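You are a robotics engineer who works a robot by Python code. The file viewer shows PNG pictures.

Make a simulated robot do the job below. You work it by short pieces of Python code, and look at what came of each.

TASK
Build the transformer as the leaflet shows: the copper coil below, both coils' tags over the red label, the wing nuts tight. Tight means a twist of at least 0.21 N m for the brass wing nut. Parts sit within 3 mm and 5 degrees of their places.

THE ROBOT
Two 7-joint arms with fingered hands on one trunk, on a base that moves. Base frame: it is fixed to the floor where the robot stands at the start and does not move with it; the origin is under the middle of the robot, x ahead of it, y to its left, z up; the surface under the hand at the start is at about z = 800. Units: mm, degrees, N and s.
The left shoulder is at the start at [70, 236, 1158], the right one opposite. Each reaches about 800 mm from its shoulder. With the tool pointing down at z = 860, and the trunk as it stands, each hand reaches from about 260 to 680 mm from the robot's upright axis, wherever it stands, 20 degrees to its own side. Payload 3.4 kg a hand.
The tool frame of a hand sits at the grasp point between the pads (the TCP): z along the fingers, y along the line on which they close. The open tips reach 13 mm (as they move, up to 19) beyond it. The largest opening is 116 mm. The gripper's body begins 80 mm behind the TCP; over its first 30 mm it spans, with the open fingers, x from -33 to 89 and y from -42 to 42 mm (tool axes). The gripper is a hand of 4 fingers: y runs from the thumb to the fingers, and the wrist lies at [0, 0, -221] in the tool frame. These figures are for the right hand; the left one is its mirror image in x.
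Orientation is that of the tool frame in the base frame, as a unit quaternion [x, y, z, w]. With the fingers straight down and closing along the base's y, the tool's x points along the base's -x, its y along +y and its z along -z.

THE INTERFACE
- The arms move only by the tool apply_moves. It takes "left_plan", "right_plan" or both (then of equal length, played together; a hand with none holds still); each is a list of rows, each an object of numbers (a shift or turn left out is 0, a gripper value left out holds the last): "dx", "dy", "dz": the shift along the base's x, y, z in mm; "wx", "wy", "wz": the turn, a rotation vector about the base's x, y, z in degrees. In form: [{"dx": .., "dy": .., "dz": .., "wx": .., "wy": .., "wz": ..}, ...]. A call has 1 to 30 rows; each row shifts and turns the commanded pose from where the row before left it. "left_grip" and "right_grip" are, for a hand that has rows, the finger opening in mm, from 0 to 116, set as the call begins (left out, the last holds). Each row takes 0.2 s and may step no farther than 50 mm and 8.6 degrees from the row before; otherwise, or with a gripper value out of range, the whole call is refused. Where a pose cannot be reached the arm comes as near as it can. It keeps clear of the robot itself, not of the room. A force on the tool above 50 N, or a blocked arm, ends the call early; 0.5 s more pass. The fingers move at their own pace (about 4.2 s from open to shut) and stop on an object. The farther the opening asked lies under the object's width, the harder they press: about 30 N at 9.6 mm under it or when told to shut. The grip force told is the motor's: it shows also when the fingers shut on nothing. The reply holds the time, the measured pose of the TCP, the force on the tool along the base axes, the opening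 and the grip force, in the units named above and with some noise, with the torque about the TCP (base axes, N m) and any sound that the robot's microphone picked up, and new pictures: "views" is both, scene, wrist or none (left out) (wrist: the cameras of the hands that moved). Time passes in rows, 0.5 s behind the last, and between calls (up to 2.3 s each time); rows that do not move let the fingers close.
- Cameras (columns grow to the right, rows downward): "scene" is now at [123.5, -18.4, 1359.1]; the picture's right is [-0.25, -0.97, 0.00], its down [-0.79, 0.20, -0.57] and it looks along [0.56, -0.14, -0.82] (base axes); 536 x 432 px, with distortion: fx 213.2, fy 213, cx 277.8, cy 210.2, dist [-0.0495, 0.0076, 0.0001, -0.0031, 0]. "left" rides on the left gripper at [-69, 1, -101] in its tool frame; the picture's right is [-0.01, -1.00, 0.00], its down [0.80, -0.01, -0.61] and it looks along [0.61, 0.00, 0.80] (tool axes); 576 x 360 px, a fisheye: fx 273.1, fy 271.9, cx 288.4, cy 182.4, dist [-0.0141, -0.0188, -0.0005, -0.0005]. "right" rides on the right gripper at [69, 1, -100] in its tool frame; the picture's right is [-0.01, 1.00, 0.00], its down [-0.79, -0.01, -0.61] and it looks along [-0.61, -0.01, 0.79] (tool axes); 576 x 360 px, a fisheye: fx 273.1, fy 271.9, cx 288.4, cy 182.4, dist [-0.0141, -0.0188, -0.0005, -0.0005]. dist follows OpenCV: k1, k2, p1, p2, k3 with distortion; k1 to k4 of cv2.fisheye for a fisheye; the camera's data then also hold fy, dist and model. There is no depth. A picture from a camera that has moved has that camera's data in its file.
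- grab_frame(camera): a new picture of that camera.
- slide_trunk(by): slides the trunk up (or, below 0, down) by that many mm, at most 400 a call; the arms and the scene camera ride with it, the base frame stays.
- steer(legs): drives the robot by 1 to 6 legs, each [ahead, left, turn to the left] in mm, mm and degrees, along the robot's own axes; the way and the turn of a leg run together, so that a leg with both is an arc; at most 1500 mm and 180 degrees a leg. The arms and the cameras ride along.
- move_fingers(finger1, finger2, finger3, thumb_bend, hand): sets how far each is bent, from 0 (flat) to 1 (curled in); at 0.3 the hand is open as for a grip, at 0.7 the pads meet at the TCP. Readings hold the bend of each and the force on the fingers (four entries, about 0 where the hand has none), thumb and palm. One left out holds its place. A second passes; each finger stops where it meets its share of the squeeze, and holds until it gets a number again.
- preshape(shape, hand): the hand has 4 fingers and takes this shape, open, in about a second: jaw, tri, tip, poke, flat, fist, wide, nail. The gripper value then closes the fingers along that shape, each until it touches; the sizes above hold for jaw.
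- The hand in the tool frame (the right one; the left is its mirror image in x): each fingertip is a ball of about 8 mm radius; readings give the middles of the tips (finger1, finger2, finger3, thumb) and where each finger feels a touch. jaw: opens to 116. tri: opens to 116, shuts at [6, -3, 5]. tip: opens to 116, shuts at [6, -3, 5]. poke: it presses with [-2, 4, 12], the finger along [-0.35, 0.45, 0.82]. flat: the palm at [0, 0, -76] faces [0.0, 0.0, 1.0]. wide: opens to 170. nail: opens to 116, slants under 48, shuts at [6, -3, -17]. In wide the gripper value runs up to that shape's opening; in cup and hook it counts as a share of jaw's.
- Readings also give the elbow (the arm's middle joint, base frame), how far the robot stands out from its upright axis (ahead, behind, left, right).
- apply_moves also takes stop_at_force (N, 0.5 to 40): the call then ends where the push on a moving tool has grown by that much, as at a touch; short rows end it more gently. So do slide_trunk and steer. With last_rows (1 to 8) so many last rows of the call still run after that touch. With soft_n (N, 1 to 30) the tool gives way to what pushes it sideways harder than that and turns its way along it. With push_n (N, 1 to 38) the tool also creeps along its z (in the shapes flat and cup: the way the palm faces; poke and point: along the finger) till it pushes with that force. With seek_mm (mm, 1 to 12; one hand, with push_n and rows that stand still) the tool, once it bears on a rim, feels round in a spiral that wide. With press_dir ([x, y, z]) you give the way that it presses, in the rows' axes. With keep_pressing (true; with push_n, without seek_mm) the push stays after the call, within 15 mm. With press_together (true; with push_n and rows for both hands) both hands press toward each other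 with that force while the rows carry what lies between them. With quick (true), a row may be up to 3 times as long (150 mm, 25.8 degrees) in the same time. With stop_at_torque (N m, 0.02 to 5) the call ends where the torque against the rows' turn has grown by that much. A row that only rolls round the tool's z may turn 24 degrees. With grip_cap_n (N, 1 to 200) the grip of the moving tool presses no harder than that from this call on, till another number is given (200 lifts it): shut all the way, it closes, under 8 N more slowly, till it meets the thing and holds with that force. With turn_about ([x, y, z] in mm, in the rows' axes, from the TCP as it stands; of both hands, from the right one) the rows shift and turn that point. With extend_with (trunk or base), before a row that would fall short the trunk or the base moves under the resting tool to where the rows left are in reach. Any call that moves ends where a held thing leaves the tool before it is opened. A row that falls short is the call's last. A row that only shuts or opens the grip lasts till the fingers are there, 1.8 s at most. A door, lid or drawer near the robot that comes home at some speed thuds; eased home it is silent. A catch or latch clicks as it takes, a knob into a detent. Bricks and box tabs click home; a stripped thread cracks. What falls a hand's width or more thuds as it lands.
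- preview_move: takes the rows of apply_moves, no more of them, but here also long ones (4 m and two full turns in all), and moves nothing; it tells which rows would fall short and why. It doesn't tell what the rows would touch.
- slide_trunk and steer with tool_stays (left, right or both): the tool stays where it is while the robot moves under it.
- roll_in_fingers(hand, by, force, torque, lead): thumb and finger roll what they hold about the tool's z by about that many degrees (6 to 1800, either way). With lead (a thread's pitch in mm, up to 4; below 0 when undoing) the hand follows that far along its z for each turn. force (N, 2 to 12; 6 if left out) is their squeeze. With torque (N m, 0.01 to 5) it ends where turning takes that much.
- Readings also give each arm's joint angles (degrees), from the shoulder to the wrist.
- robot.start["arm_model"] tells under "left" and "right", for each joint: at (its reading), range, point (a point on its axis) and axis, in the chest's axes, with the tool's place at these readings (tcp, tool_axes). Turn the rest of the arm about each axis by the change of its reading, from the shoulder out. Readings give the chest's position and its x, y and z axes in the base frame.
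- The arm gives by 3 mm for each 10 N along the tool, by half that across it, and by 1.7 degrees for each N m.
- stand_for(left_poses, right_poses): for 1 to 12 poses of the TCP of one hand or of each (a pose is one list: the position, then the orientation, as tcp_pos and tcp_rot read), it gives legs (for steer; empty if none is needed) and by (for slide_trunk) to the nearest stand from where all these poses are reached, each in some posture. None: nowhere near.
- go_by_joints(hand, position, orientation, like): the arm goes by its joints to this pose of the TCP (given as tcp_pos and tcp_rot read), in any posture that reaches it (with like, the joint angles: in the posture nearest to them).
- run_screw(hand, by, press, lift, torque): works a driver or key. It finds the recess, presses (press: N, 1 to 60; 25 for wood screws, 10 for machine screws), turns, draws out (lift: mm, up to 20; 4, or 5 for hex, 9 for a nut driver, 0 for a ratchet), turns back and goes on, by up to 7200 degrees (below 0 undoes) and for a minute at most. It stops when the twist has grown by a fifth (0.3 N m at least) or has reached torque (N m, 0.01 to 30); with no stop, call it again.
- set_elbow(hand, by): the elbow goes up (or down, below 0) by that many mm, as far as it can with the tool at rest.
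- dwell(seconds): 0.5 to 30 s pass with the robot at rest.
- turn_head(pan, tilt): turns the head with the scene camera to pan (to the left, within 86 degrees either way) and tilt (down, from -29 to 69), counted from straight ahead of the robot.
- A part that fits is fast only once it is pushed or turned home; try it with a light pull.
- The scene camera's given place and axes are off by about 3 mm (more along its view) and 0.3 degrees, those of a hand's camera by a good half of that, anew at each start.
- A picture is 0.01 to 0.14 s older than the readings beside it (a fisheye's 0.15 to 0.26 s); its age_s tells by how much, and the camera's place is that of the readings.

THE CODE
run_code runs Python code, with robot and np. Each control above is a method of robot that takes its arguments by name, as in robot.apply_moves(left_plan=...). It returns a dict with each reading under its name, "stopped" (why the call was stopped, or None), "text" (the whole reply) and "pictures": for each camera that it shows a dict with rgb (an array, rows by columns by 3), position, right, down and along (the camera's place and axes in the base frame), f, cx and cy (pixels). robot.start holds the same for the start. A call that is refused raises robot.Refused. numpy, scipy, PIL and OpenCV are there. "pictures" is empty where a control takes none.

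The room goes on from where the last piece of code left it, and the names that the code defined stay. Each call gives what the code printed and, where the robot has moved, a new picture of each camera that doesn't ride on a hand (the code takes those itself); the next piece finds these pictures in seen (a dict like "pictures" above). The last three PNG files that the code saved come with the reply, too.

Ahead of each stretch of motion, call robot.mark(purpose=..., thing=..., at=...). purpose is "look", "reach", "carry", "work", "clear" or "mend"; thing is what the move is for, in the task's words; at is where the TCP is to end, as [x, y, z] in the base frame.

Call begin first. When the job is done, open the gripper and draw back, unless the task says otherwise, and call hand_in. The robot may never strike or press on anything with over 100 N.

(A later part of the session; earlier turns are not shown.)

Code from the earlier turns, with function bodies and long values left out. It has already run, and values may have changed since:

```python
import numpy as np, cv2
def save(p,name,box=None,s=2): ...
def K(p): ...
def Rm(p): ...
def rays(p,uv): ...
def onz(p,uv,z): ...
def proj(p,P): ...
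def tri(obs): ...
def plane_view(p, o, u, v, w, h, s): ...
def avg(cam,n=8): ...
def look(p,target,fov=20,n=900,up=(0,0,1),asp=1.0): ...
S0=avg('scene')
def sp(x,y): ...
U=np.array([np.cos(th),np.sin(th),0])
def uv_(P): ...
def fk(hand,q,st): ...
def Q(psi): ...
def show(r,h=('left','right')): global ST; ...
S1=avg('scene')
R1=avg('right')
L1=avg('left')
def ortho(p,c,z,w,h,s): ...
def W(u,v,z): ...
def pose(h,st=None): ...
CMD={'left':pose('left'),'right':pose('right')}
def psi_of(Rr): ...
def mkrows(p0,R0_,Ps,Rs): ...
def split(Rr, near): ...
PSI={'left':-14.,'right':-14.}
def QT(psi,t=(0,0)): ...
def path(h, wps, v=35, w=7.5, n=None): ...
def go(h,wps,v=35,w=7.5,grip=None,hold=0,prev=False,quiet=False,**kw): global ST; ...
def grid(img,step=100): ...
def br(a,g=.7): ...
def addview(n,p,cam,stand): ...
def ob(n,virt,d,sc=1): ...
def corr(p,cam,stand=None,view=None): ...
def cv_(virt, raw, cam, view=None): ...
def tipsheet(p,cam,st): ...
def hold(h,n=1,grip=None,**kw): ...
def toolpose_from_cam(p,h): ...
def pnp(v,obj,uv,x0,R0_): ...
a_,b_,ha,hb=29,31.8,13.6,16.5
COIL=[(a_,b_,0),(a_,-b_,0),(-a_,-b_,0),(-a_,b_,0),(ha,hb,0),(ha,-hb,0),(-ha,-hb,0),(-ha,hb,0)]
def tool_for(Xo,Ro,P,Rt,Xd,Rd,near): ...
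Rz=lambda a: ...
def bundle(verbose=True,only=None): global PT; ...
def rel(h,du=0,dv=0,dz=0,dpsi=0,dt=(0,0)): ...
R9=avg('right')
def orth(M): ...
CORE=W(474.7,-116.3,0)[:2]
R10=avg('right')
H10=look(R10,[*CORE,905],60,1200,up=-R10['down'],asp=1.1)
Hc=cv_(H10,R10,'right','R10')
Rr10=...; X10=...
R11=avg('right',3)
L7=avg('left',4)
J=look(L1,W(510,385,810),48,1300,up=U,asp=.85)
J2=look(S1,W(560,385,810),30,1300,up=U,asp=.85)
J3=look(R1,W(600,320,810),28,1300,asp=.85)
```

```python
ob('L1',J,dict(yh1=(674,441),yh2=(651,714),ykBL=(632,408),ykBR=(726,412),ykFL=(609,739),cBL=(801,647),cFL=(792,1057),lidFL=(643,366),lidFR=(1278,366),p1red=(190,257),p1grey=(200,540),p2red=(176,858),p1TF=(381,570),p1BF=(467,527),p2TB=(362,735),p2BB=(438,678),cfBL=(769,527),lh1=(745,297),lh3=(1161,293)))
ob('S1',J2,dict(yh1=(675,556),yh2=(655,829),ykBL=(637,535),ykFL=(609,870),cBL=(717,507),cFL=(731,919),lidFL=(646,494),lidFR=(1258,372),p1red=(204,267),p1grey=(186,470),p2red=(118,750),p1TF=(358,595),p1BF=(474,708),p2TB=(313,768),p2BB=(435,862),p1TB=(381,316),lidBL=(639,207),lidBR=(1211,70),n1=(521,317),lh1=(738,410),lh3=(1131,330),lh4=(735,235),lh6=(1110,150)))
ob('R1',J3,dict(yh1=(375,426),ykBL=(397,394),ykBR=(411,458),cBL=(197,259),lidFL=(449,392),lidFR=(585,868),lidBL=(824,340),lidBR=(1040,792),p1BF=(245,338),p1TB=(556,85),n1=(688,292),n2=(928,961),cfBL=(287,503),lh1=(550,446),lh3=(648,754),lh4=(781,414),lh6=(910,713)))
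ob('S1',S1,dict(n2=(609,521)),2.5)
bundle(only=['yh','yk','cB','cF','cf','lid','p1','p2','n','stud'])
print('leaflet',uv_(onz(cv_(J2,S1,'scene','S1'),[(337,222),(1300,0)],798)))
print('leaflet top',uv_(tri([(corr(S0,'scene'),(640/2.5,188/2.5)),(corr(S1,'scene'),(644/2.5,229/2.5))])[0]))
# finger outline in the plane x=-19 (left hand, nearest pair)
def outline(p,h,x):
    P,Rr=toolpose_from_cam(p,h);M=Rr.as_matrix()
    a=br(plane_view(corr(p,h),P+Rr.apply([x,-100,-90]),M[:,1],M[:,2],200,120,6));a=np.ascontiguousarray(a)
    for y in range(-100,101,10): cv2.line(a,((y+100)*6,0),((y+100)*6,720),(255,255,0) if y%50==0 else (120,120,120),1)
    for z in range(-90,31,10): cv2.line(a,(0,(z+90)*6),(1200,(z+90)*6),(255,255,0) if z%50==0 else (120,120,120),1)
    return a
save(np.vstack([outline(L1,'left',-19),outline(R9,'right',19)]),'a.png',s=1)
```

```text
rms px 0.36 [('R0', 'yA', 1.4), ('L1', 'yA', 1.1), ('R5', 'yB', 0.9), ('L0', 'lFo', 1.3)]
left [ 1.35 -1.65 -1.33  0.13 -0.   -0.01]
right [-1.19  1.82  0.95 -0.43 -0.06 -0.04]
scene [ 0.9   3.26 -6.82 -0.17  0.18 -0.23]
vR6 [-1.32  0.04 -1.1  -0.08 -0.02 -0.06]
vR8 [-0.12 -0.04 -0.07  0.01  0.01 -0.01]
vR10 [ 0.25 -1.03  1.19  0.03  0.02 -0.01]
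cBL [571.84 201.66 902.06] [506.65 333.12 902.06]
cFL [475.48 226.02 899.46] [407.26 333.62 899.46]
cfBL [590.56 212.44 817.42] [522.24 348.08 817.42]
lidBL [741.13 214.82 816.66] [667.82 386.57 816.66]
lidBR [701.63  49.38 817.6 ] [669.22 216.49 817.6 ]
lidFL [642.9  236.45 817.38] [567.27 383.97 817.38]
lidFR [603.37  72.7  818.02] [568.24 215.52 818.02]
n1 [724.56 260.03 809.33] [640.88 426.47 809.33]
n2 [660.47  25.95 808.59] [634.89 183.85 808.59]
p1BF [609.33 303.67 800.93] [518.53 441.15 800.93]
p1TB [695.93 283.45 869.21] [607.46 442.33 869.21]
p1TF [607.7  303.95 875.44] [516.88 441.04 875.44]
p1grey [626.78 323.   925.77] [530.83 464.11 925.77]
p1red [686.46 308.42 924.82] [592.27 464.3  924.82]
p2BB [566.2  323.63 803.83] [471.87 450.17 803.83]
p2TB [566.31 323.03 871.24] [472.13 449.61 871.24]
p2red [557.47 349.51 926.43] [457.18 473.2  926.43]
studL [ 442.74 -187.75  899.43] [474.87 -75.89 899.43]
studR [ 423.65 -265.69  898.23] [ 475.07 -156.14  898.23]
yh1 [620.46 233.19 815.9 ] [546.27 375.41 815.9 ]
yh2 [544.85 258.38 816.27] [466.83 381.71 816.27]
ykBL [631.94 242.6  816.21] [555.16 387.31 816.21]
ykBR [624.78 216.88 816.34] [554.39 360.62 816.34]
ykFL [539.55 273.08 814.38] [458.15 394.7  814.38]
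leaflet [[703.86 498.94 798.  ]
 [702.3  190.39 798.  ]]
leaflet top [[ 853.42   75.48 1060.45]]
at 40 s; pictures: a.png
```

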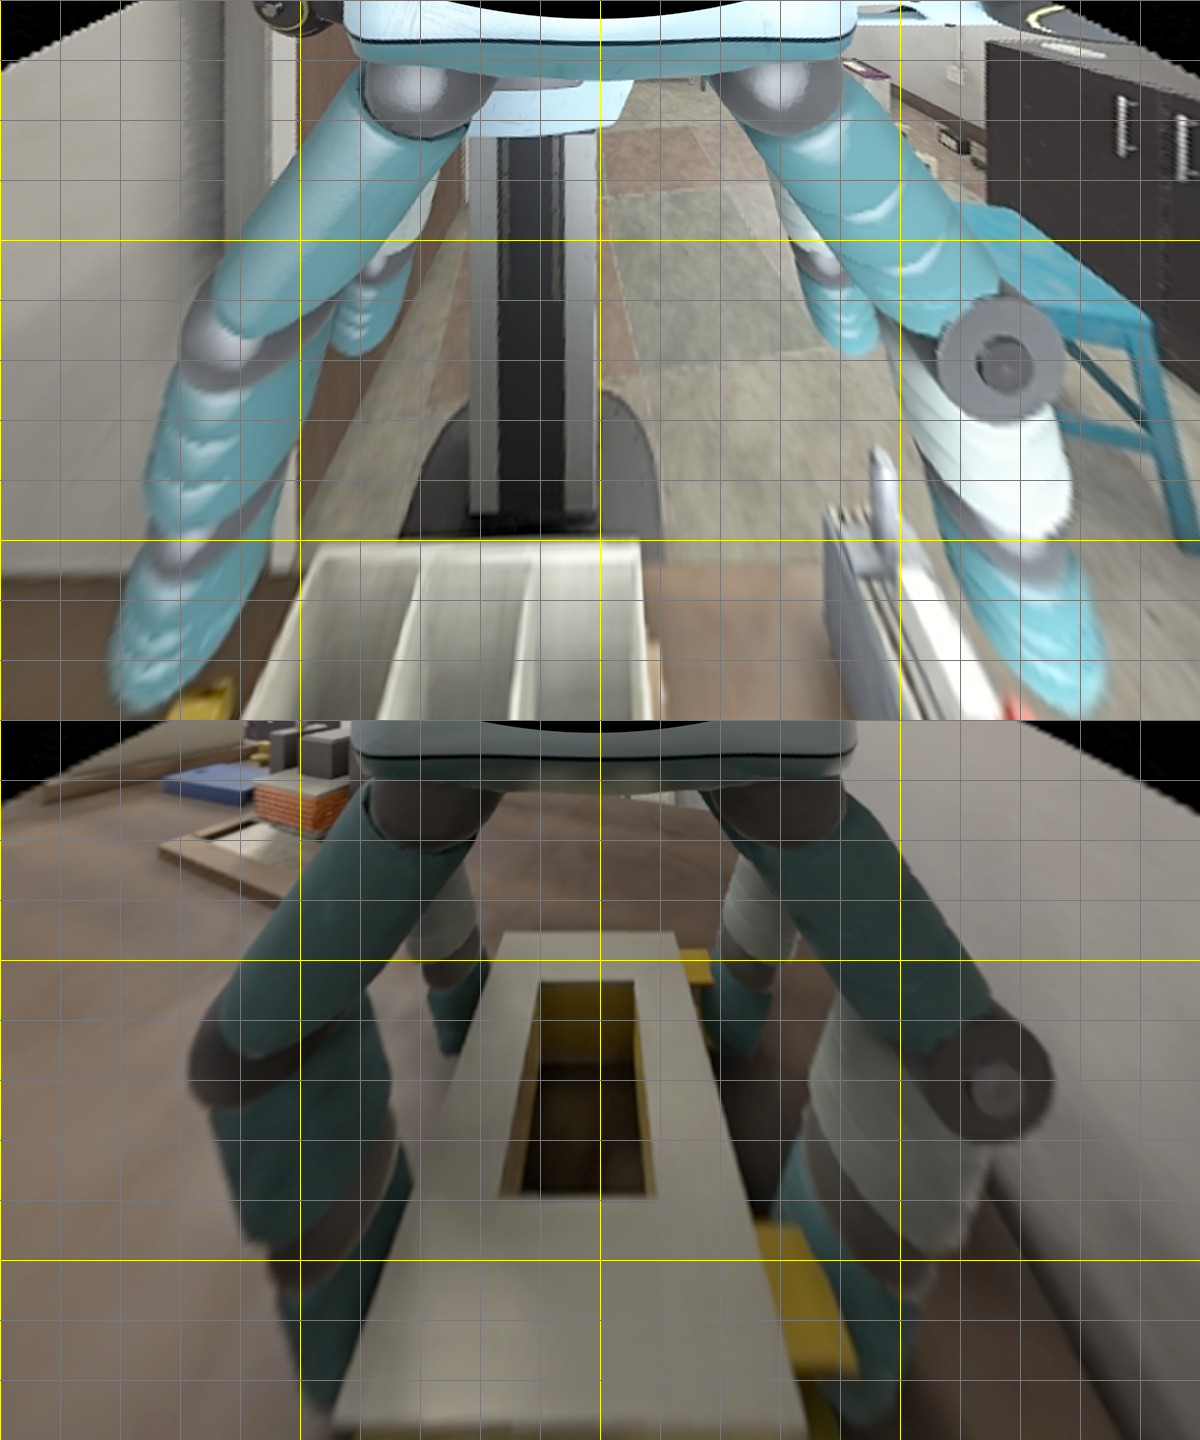

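```python
robot.mark(purpose='clear',thing='yellow coil',at=[440,-190,985])
r=robot.apply_moves(right_plan=[dict(dx=0)],right_grip=88);ST=r;print(r['right_gripper_width'],r['right_finger forces'])
rr,Y=path('right',[rel('right',0,0,60),(W(478,-85,985),110)],v=25)
pl=CMD['left'][0]+W(-25,175,0)
rl,Yl=path('left',[(pl,-14)],n=len(rr))
r=robot.apply_moves(right_plan=rr,left_plan=rl,right_grip=110);show(r)
CMD['right']=(Y[-1,:3],QT(Y[-1,3]));PSI['right']=Y[-1,3]
R12=avg('right',4);save(br(R12['rgb']),'a.png')
```

```text
88.0 [0.0, 0.1, 0.0, 0.0, 0.0, 0.0]
t 43.9 stopped None base [153.9, 159.8, -14.1] chest [155.8, 163.3, 1158.7]
left [582.5, 358.2, 1123.4] psi -14.0 z [-0.   -0.01 -1.  ] F [-0.3, -0.6, -0.2] T [0.03, 0.02, 0.02] w 115.9 g 0.1
   q [116.2, 71.3, -83.2, 116.1, -66.9, 113.7, -39.7] elbow uv [ 282.  683. 1208.] ff [0.0, 0.0, 0.1, 0.0, 0.0, 0.0] tips [[-18.3, 65.9, 4.8], [19.0, 65.9, 5.1], [18.7, -66.3, 5.3], [-18.9, -66.0, 5.2]] bend [0.3, 0.3, 0.3, 0.3]
right [441.6, -198.7, 984.6] psi -250.1 z [-0.01 -0.   -1.  ] F [0.5, -0.1, 0.6] T [-0.04, 0.0, 0.0] w 110.2 g 0.1
   q [51.7, 70.9, -38.6, 128.5, -90.3, 109.1, 18.2] elbow uv [ 274. -294. 1110.] ff [0.0, 0.1, 0.1, 0.1, 0.0, 0.0] tips [[19.7, 63.5, 3.7], [-19.8, 63.2, 5.7], [-20.2, -62.5, 5.0], [18.3, -63.1, 3.7]] bend [0.32, 0.32, 0.32, 0.32]
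  + left joints allow a turn about the tool's z of : [130.0, -210.0]
  + right joints allow a turn about the tool's z of : [150.0, -190.0]
at 44 s; pictures: scene, a.png
```

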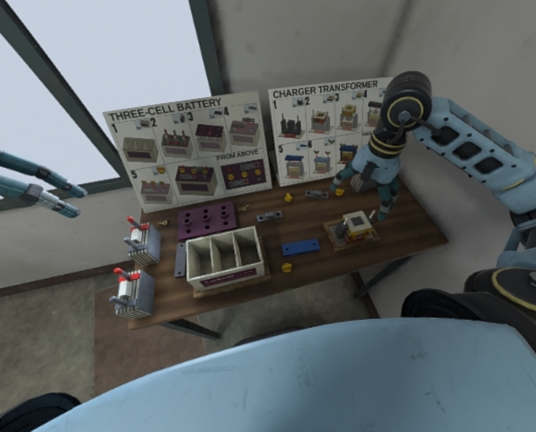

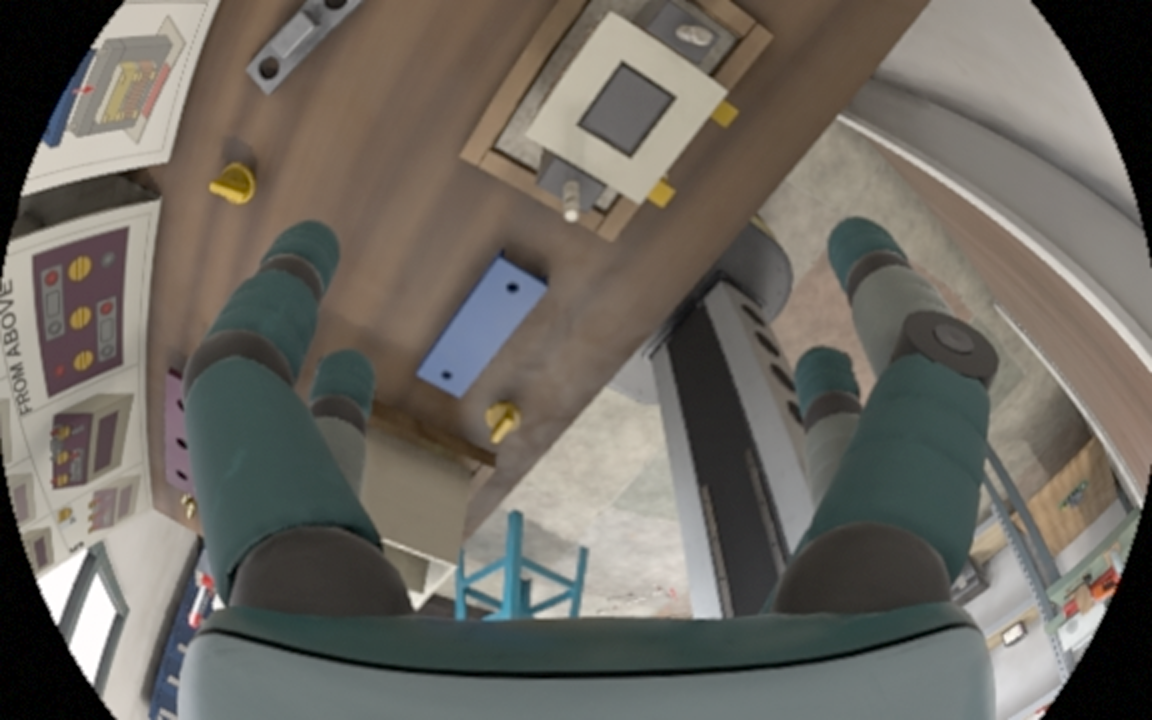

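```python
robot.mark(purpose='reach',thing='yoke (dark core bar)',at=[float(x) for x in W(497,398,814)])
r=robot.steer(legs=[[-2,142,10.2]]);show(r)
R13=avg('right',4);S13=avg('scene',6)
P1_,Rr1=pose('right');P2_,Rr2=toolpose_from_cam(R13,'right');print(P1_,P2_)
CMD['right']=((P1_+P2_)/2,Rr1);CMD['left']=pose('left');PSI['right']=120
print(uv_([*r['robot x, y, heading'][:2],0]))
wps=[(W(530,270,985),200),(W(500,397,950),251.6)]
go('right',wps,prev=True)
go('right',wps+[(W(490,397,815),251.6)],prev=True)
save(br(R13['rgb']),'a.png');save(br(S13['rgb']),'b.png',s=2.5)
```

```text
t 45.7 stopped None base [174.3, 305.5, -4.4] chest [176.0, 306.2, 1158.1]
left [562.8, 572.1, 1123.5] psi -4.0 z [-0. -0. -1.] F [0.1, -0.3, -1.2] T [0.03, -0.01, 0.0] w 115.9 g 0.1
   q [116.2, 71.3, -83.2, 116.1, -66.9, 113.7, -39.7] elbow uv [ 184.  845. 1213.] ff [0.1, 0.0, 0.0, 0.1, 0.1, 0.1] tips [[-18.3, 65.9, 4.8], [19.0, 65.9, 5.1], [18.7, -66.3, 5.3], [-18.9, -66.0, 5.2]] bend [0.3, 0.3, 0.3, 0.3]
right [521.2, 0.2, 985.7] psi -240.1 z [-0.01 -0.01 -1.  ] F [-0.2, 0.5, 0.3] T [-0.03, -0.02, 0.02] w 110.2 g 0.1
   q [51.7, 71.0, -38.6, 128.6, -90.3, 109.0, 18.2] elbow uv [ 345. -117. 1111.] ff [0.0, 0.0, 0.0, 0.1, 0.0, 0.0] tips [[19.7, 63.5, 3.7], [-19.8, 63.2, 5.7], [-20.2, -62.5, 5.0], [18.3, -63.1, 3.7]] bend [0.32, 0.32, 0.32, 0.32]
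[521.2   0.2 985.7] [520.54   1.06 985.47]
[[ 95.81 338.43   0.  ]]
19 every row is in reach
right fingertips at the last pose, as now bent (base frame): [[646.0, 262.0, 945.0], [634.0, 226.0, 944.0], [515.0, 266.0, 945.0], [527.0, 301.0, 946.0]]
23 every row is in reach
right fingertips at the last pose, as now bent (base frame): [[637.0, 264.0, 810.0], [625.0, 228.0, 809.0], [505.0, 268.0, 810.0], [517.0, 303.0, 811.0]]
at 46 s; pictures: scene, a.png, b.png
```

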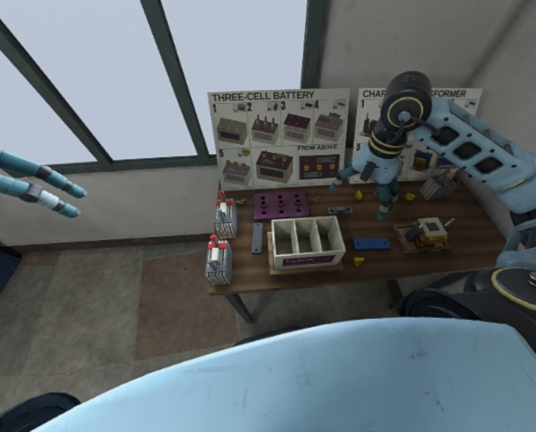

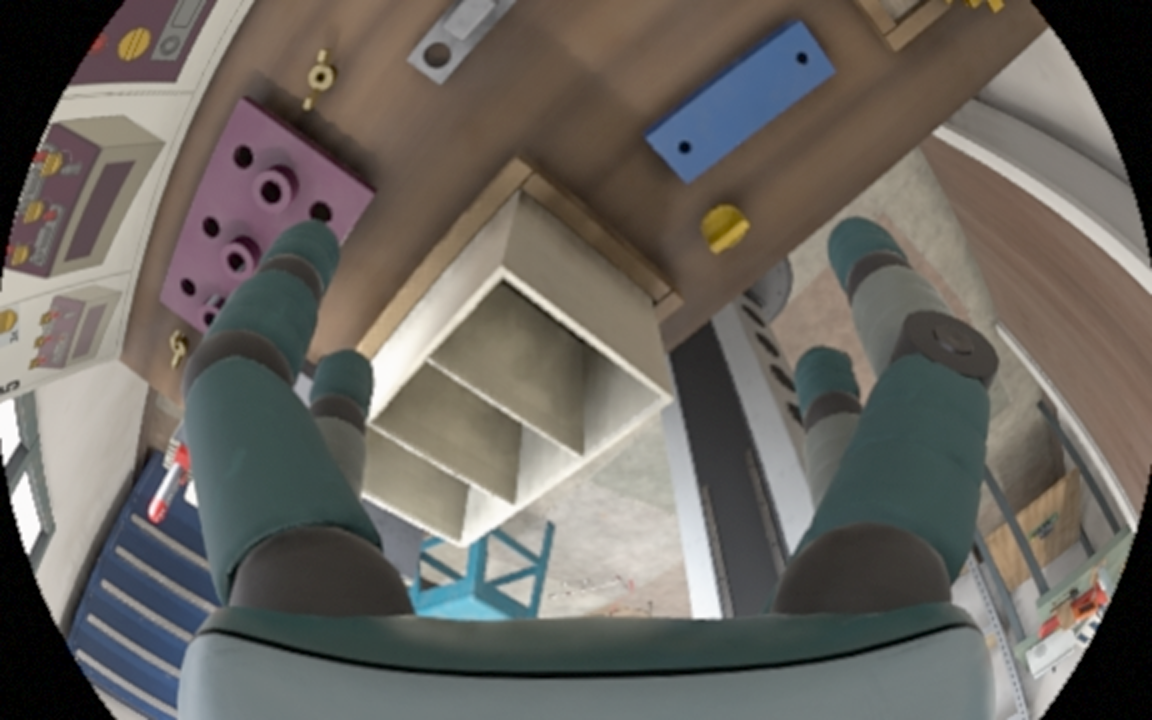

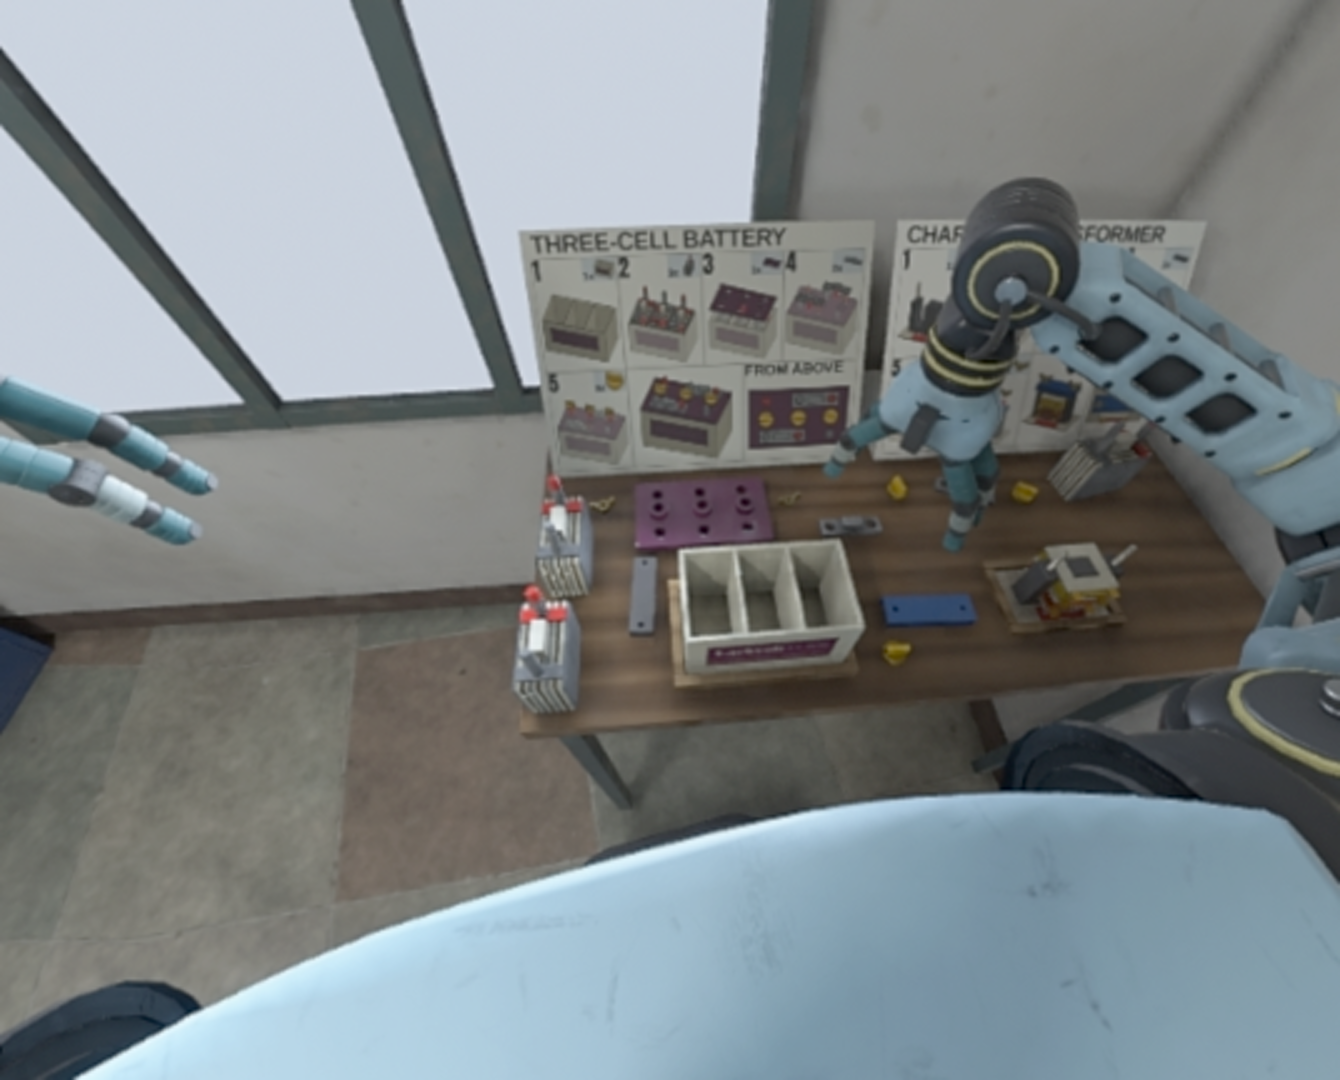

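```python
wps=[(W(520,270,983),195),(W(500,390,955),248),(W(497,398,880),251.6)]
r=go('right',wps,v=28,w=8,grip=113,hold=1)
R14=avg('right');save(br(R14['rgb']),'b.png')
H14=look(R14,W(520,380,816),75,1300,up=-R14['down'],asp=.8);save(br(H14['rgb']),'a.png',s=1)
N14=look(R14,PT['n1'],16,600);N13=look(R13,PT['n2'],12,600);save(br(np.hstack([N14['rgb'],N13['rgb']])),'c.png',s=1)
```

```text
t 50.8 stopped None base [174.3, 305.5, -4.4] chest [177.5, 304.8, 1160.3]
right [576.3, 266.3, 879.0] psi -108.4 z [-0.01 -0.   -1.  ] F [0.6, 0.0, 0.2] T [0.01, 0.02, 0.0] w 112.1 g 0.0
   q [75.9, 20.9, -85.7, 102.7, -102.9, 92.0, -84.6] elbow uv [ 470.   92. 1097.] ff [0.0, 0.1, 0.0, 0.0, 0.0, 0.0] tips [[18.5, 64.2, 3.1], [-18.8, 64.0, 5.3], [-19.2, -65.2, 4.6], [17.9, -63.9, 3.9]] bend [0.31, 0.31, 0.31, 0.32]
  + right joints allow a turn about the tool's z of : [260.0, -80.0]
at 51 s; pictures: scene, b.png, a.png, c.png
```

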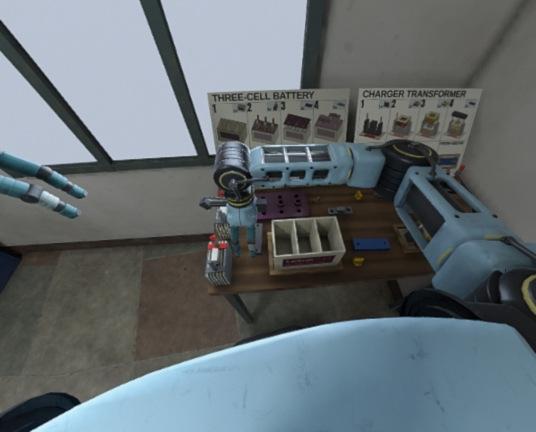

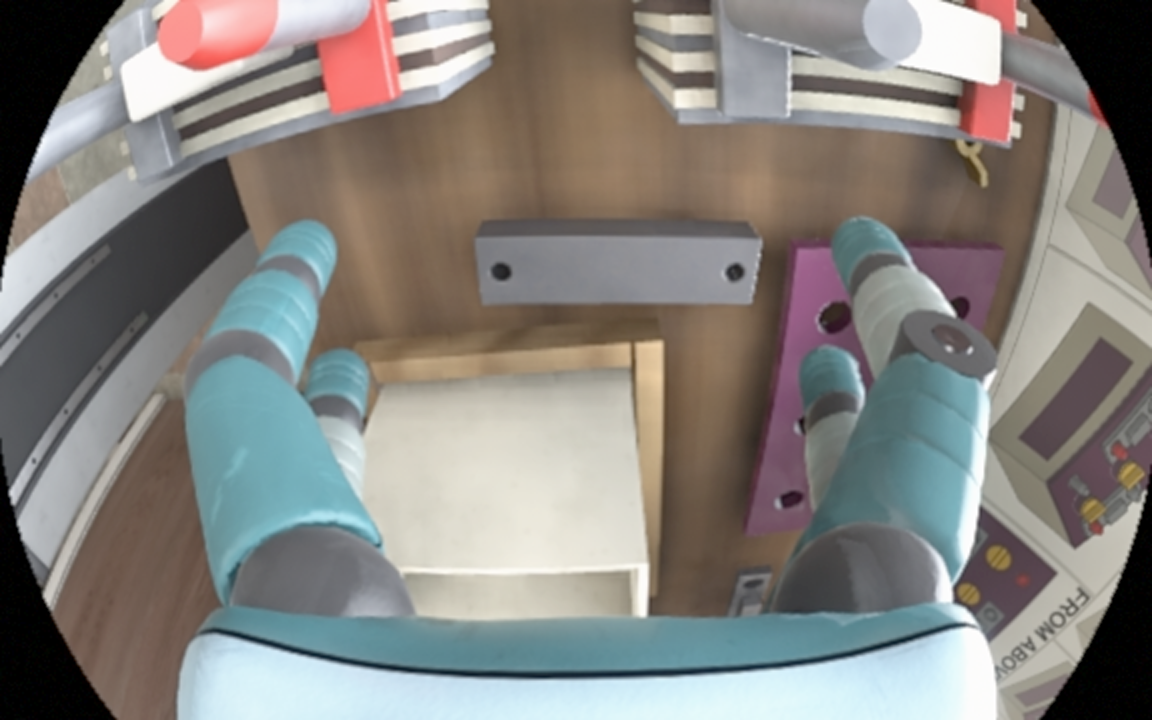

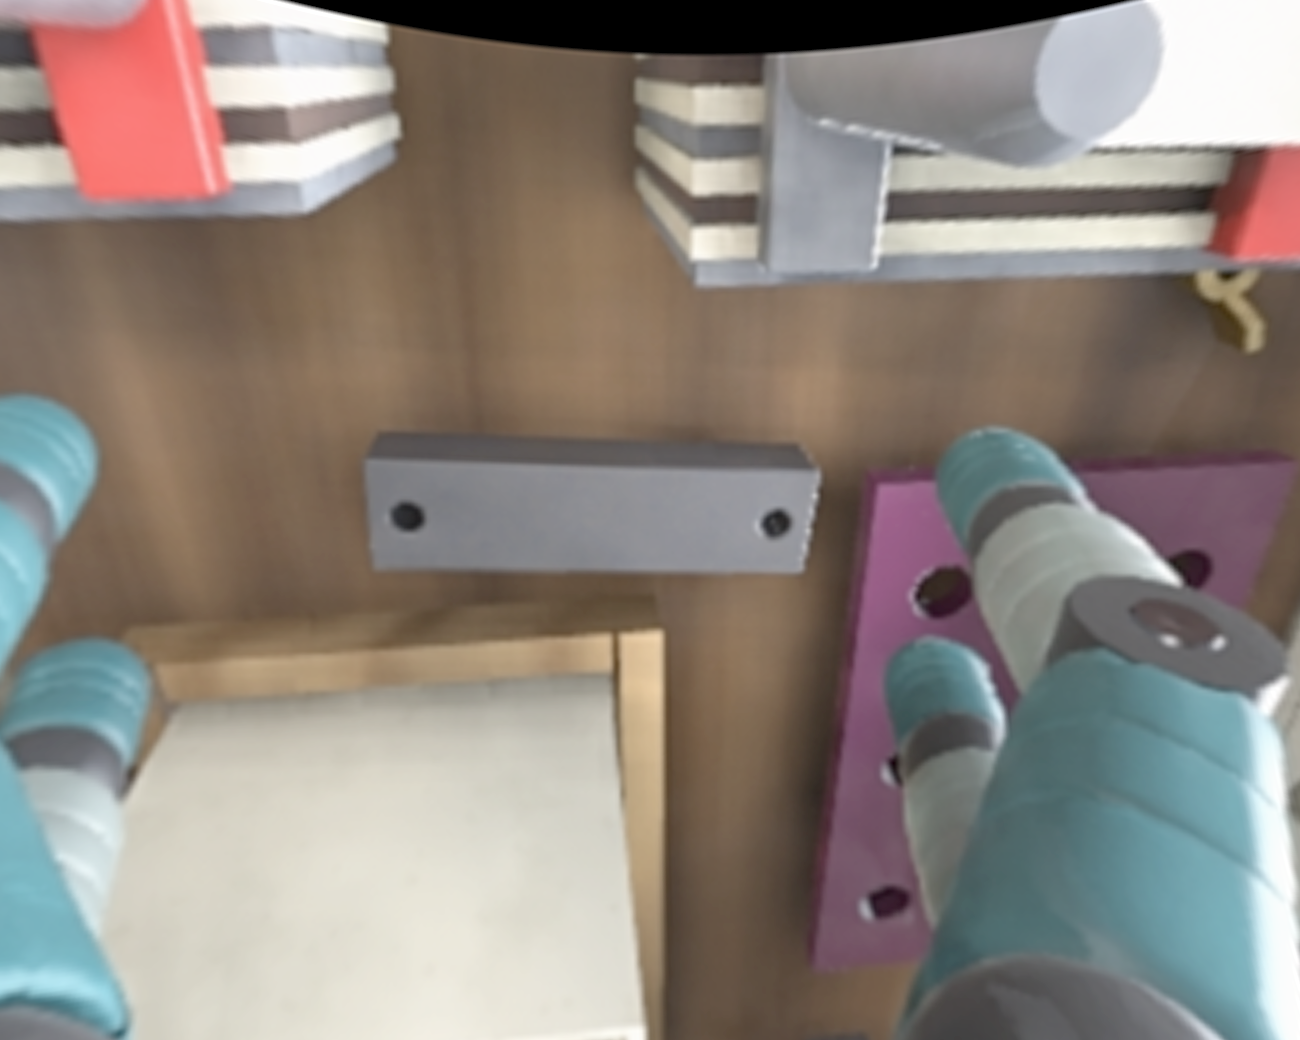

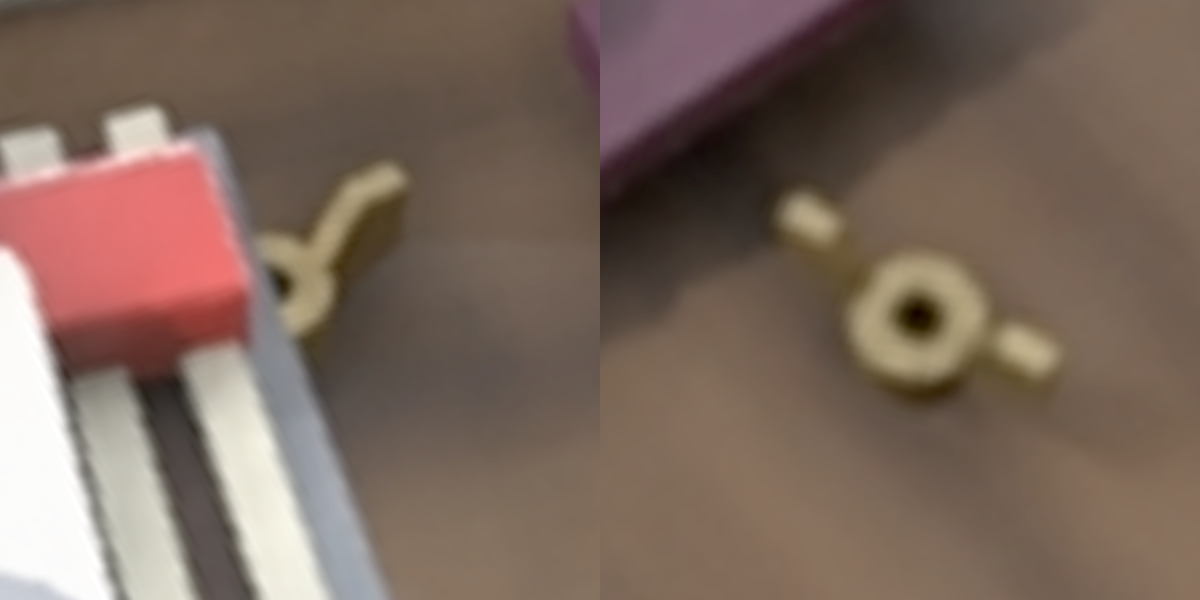

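```python
addview('R13',R13,'right',2);addview('R14',R14,'right',2)
ob('R14',H14,dict(yh1=(775,523),yh2=(407,516),ykBL=(820,469),ykBR=(803,574),ykFL=(366,459),lidFL=(877,485),lidFR=(814,970),cfBL=(664,630),p1TF=(697,287),p2TB=(303,214),p1grey=(1098,63),lh1=(942,592),lh3=(885,903),cBL=(646,1027)))
ob('R13',R13,dict(bh1=(685,147),bh2=(802,57),lidFR=(375,192),lidBR=(243,98)),2);ob('R13',N13,dict(n2=(317,315)))
bundle(only=['yh','yk','cB','cf','lid','p1','p2','n','stud','bh'])
YOKE=[(48,13,0),(48,-13,0),(-48,-13,0),(-48,13,0),(40,0,0),(-40,0,0)]
Hc=cv_(H14,R14,'right')
Xy,Ry=pnp(Hc,YOKE+[(48,13,-16),(-48,13,-16)],[(820,469),(803,574),(373,570),(366,459),(775,523),(407,516),(801,444),(378,432)],W(506,378,816),Rz(-18));print(uv_(Xy),Ry.as_euler('xyz',degrees=True))
print(uv_(onz(Hc,[(820,469),(803,574),(373,570),(366,459),(877,485),(858,610)],Xy[2])))
print(uv_([toolpose_from_cam(R14,'right')[0],pose('right')[0],CMD['right'][0]]))
S14=avg('scene',6);Z=look(S14,W(500,430,900),30,1000,up=U);save(br(Z['rgb']),'a.png',s=1)
```

```text
rms px 0.38 [('R0', 'yA', 1.4), ('L1', 'yA', 1.1), ('L0', 'lFo', 1.3), ('L1', 'cBL', 1.2)]
left [ 1.22 -2.31 -1.41  0.04  0.01  0.  ]
right [-1.38  1.76  0.9  -0.4  -0.03 -0.02]
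scene [ 0.45  2.23 -6.36 -0.26  0.22 -0.21]
vR10 [ 0.4  -0.88  1.1   0.02  0.02 -0.01]
vR13 [-0.16 -0.68 -0.33  0.03 -0.03  0.02]
vR14 [-0.61 -0.09 -0.19  0.03  0.03  0.03]
bh1 [471.98 -24.69 812.92] [464.09  89.42 812.92]
bh2 [ 448.08 -101.72  812.34] [459.39   8.9  812.34]
cBL [573.06 201.99 900.51] [507.76 333.75 900.51]
cfBL [589.58 212.66 817.  ] [521.23 348.06 817.  ]
lidBL [740.77 214.57 816.88] [667.53 386.24 816.88]
lidBR [700.25  50.04 817.59] [667.73 216.8  817.59]
lidFL [642.89 236.13 818.1 ] [567.34 383.66 818.1 ]
lidFR [603.83  72.57 817.52] [568.71 215.51 817.52]
n1 [724.21 259.72 809.6 ] [640.61 426.09 809.6 ]
n2 [660.68  26.86 808.07] [634.88 184.79 808.07]
p1BF [609.26 303.52 801.13] [518.5  441.   801.13]
p1TB [695.62 283.05 869.52] [607.25 441.87 869.52]
p1TF [607.85 303.46 876.34] [517.15 440.59 876.34]
p1grey [627.46 322.73 926.87] [531.56 464.02 926.87]
p1red [686.48 308.06 925.13] [592.38 463.95 925.13]
p2BB [566.26 323.37 804.41] [471.99 449.93 804.41]
p2TB [566.01 322.65 872.43] [471.93 449.18 872.43]
p2red [557.8  349.17 926.83] [457.58 472.94 926.83]
studL [ 442.68 -187.75  899.36] [474.82 -75.9  899.36]
studR [ 423.62 -265.69  898.18] [ 475.04 -156.15  898.18]
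yh1 [619.89 232.73 816.63] [545.82 374.83 816.63]
yh2 [544.73 258.19 817.28] [466.76 381.49 817.28]
ykBL [631.72 242.58 816.16] [554.94 387.23 816.16]
ykBR [624.06 216.95 815.89] [553.66 360.52 815.89]
ykFL [540.97 272.13 815.64] [459.76 394.12 815.64]
pnp rms 0.7
[[506.8  376.96 815.37]] [ -2.46  -0.38 -18.14]
[[555.61 386.6  815.37]
 [554.1  359.91 815.37]
 [457.84 367.46 815.37]
 [460.44 393.66 815.37]
 [568.99 382.03 815.37]
 [568.54 348.8  815.37]]
[[495.51 396.8  878.06]
 [495.45 396.95 879.  ]
 [497.   398.   880.  ]]
at 51 s; pictures: a.png
```

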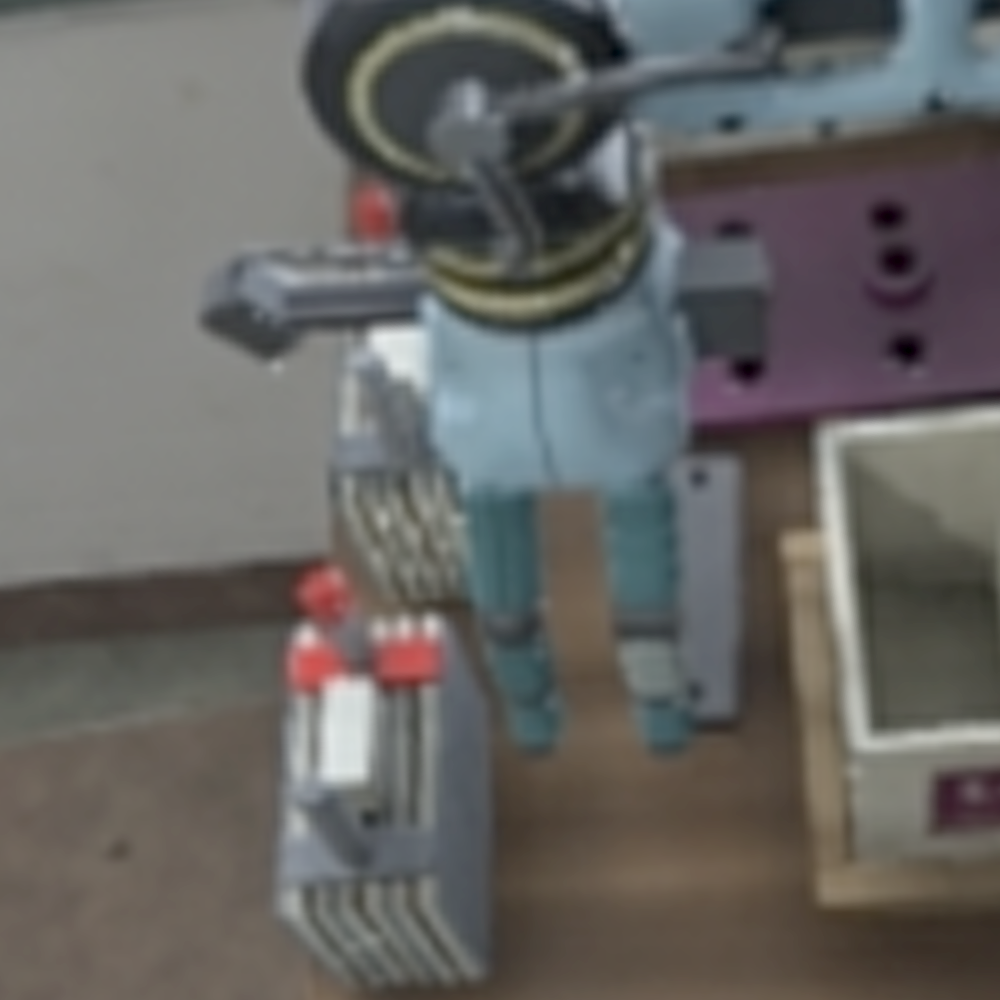

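```python
r=go('right',[(W(499.1,398.6,835),251.7)],v=15,quiet=True)
r=go('right',[(W(499.1,398.6,826),251.7)],v=2.5,stop_at_force=2)
if np.linalg.norm(r['right_force'])<10:
    robot.mark(purpose='work',thing='yoke (dark core bar)',at=[float(x) for x in W(485,399.7,827)])
    r=go('right',[rel('right',-14,1.08,0)],v=5,stop_at_force=12)
R15=avg('right',4);H15=look(R15,W(500,380,816),85,1300,up=-R15['down'],asp=.7);save(br(H15['rgb']),'a.png',s=1)
```

```text
t 53.9 stopped None base [174.3, 305.6, -4.4] chest [177.3, 304.8, 1160.3]
right [579.5, 264.8, 826.4] psi -108.4 z [-0.01  0.   -1.  ] F [0.2, 0.9, 0.7] T [-0.07, -0.03, -0.02] w 112.1 g 0.1
   q [71.7, 20.2, -89.9, 99.0, -107.9, 86.6, -86.2] elbow uv [ 466.   92. 1076.] ff [0.1, 1.1, 0.0, 0.0, 0.1, 0.0] tips [[18.5, 64.2, 3.1], [-19.1, 64.7, 5.3], [-19.2, -65.2, 4.6], [17.9, -63.9, 3.9]] bend [0.31, 0.31, 0.31, 0.32]
  + right_touch : [None, [-24.0, 72.0, 9.8], None, None]
  + right joints allow a turn about the tool's z of : [280.0, -80.0]
t 55.2 stopped None base [174.3, 305.5, -4.4] chest [177.4, 304.8, 1160.3]
right [566.9, 269.1, 825.8] psi -108.4 z [-0. -0. -1.] F [0.3, -0.4, 1.4] T [-0.07, -0.13, -0.01] w 112.2 g 0.0
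   q [71.4, 20.1, -90.3, 101.6, -108.5, 87.0, -83.7] elbow uv [ 469.   94. 1077.] ff [0.1, 1.9, 0.1, 0.0, 0.1, 0.0] tips [[18.5, 64.2, 3.1], [-19.6, 66.5, 4.2], [-19.2, -65.2, 4.6], [17.9, -63.9, 3.9]] bend [0.31, 0.3, 0.31, 0.32]
  + right_touch : [None, [-17.6, 65.7, 10.6], None, None]
  + right joints allow a turn about the tool's z of : [270.0, -90.0]
at 55 s; pictures: scene, a.png
```

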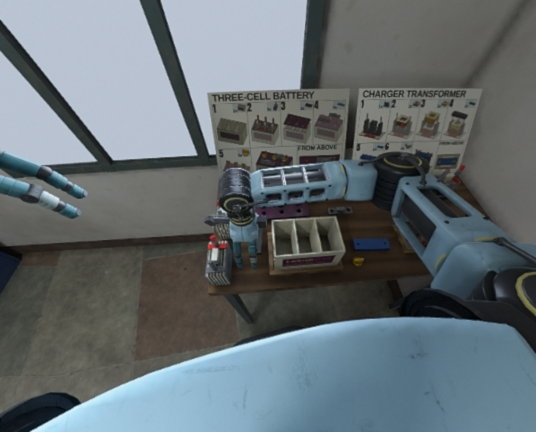

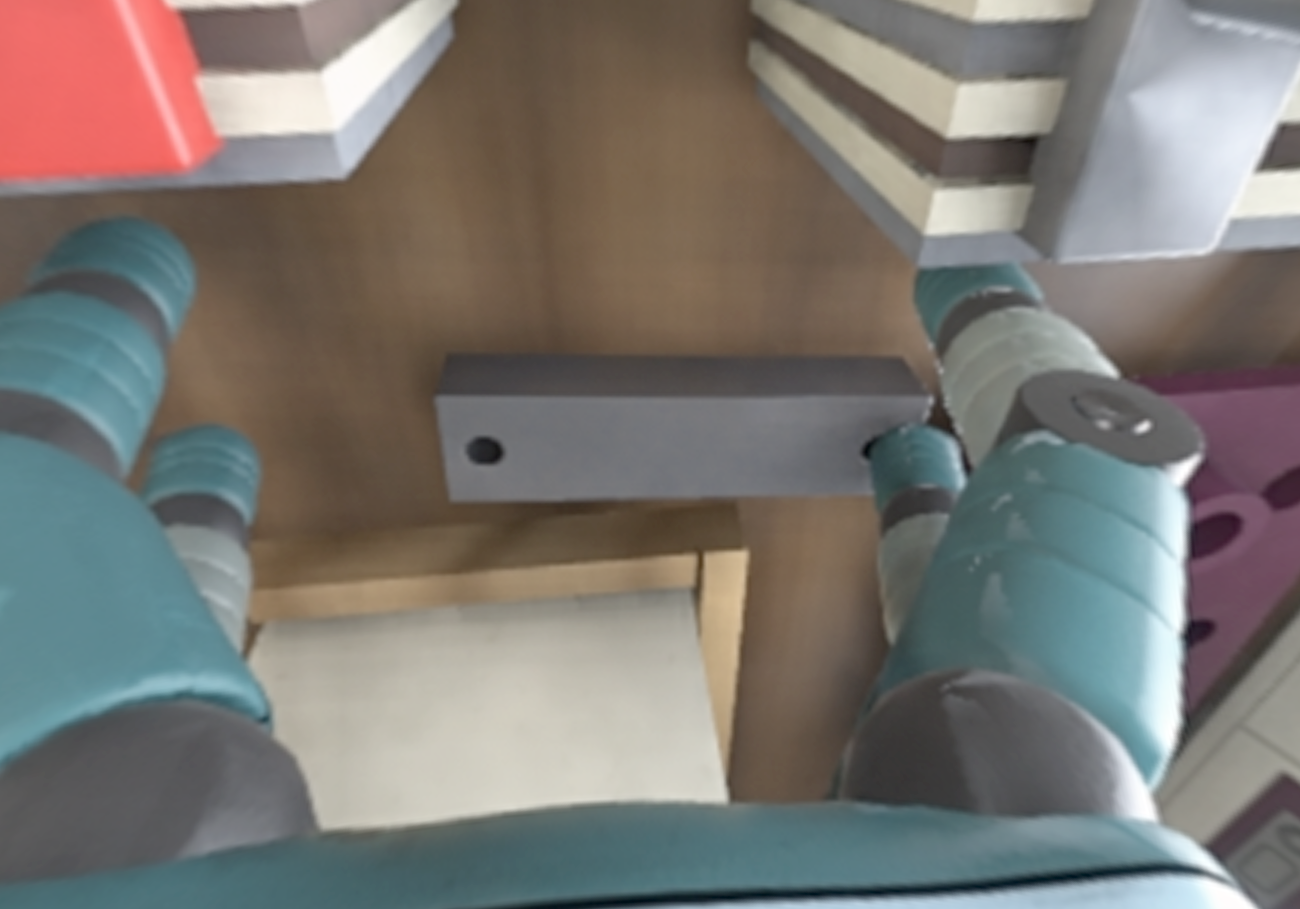

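```python
Hc=cv_(H15,R15,'right')
Xy,Ry=pnp(Hc,[(48,13,0),(-48,-13,0),(-48,13,0),(-40,0,0),(48,13,-16),(-48,13,-16)],[(932,396),(451,502),(437,396),(485,451),(902,358),(447,354)],W(506,378,816),Rz(-18));print(uv_(Xy),Ry.as_euler('xyz',degrees=True))
print(uv_(onz(Hc,[(932,396),(451,502),(437,396),(485,451),(747,548)],816)))
print(uv_([toolpose_from_cam(R15,'right')[0],pose('right')[0],CMD['right'][0]]))
```

```text
pnp rms 0.68
[[505.92 376.82 815.79]] [ -1.75  -0.28 -18.16]
[[554.56 386.62 816.  ]
 [457.11 367.66 816.  ]
 [459.43 393.72 816.  ]
 [466.02 380.3  816.  ]
 [520.35 347.25 816.  ]]
[[484.15 399.09 827.27]
 [485.65 397.41 825.8 ]
 [485.1  399.68 826.  ]]
at 55 s; pictures: none, as the robot has not moved
```

```python
r=go('right',[rel('right',-2.5,.2,-3.2),rel('right',-19,1.4,-3.5)],v=4,stop_at_force=16)
R16=avg('right',4);H16=look(R16,W(490,380,816),85,1300,up=-R16['down'],asp=.7);save(br(H16['rgb']),'a.png',s=1)
```

```text
t 57.2 stopped None base [174.3, 305.5, -4.4] chest [177.2, 304.7, 1160.4]
right [552.1, 277.0, 825.4] psi -108.4 z [ 0.01 -0.01 -1.  ] F [3.1, -0.7, 7.2] T [-0.28, -0.43, 0.02] w 111.8 g 0.0
   q [71.0, 19.8, -91.4, 104.6, -110.0, 87.3, -80.1] elbow uv [ 468.   97. 1071.] ff [0.0, 7.4, 0.0, 0.0, 0.0, 0.1] tips [[18.5, 64.2, 3.1], [-19.1, 66.2, 4.3], [-19.2, -65.2, 4.6], [17.9, -63.9, 3.9]] bend [0.31, 0.3, 0.31, 0.32]
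  + right_touch : [None, [-19.2, 66.0, 9.0], None, None]
  + right joints allow a turn about the tool's z of : [270.0, -90.0]
at 57 s; pictures: scene, a.png
```

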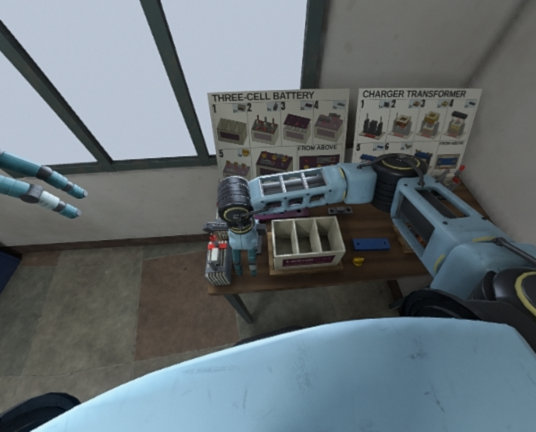

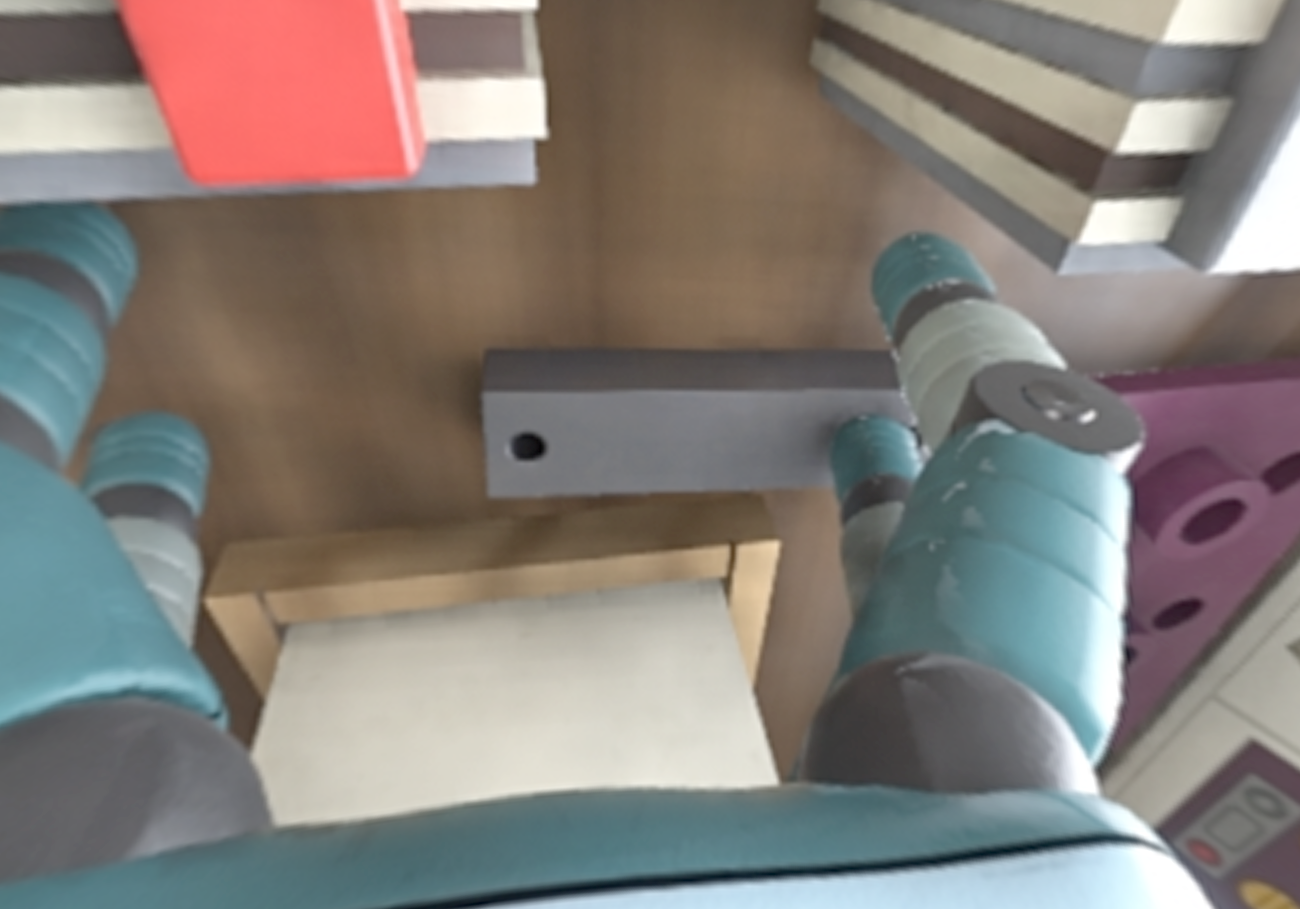

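```python
Hc=cv_(H16,R16,'right')
print(uv_(onz(Hc,[(490,497),(484,391),(527,446),(780,539),(1125,398)],816)))
print(uv_([toolpose_from_cam(R16,'right')[0],pose('right')[0],CMD['right'][0]]))
```

```text
[[456.01 368.87 816.  ]
 [458.15 394.54 816.  ]
 [464.52 381.24 816.  ]
 [519.34 348.03 816.  ]
 [590.77 381.7  816.  ]]
[[466.79 400.15 823.77]
 [469.39 401.52 825.4 ]
 [466.1  401.08 822.5 ]]
at 57 s; pictures: none, as the robot has not moved
```

```python
robot.mark(purpose='mend',thing='yoke (dark core bar)',at=[float(x) for x in W(479,400,822)])
r=go('right',[(W(472,400.6,829.5),251.7),(W(492,399.1,829),251.7),(W(496.3,398.8,825.5),251.7)],v=9,quiet=True)
r=go('right',[(W(496,398.8,821.8),251.7),(W(491,399.2,821.3),251.7),(W(479,400.1,821),251.7)],v=4,stop_at_force=16)
R17=avg('right',4);H17=look(R17,W(490,380,816),85,1300,up=-R17['down'],asp=.7);save(br(H17['rgb']),'a.png',s=1)
```

```text
t 60.7 stopped None base [174.3, 305.5, -4.4] chest [177.5, 304.7, 1160.3]
right [561.2, 272.4, 818.9] psi -108.4 z [-0. -0. -1.] F [0.7, -0.1, 0.6] T [-0.03, 0.0, 0.01] w 112.0 g 0.0
   q [70.9, 20.1, -91.1, 102.2, -109.2, 86.4, -82.8] elbow uv [ 465.   92. 1070.] ff [0.0, 1.3, 0.1, 0.0, 0.1, 0.0] tips [[18.5, 64.2, 3.1], [-19.1, 64.0, 5.6], [-19.2, -65.2, 4.6], [17.9, -63.9, 3.9]] bend [0.31, 0.31, 0.31, 0.32]
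  + right_touch : [None, [-19.3, 57.1, 4.1], None, None]
  + right joints allow a turn about the tool's z of : [270.0, -90.0]
at 61 s; pictures: scene, a.png
```

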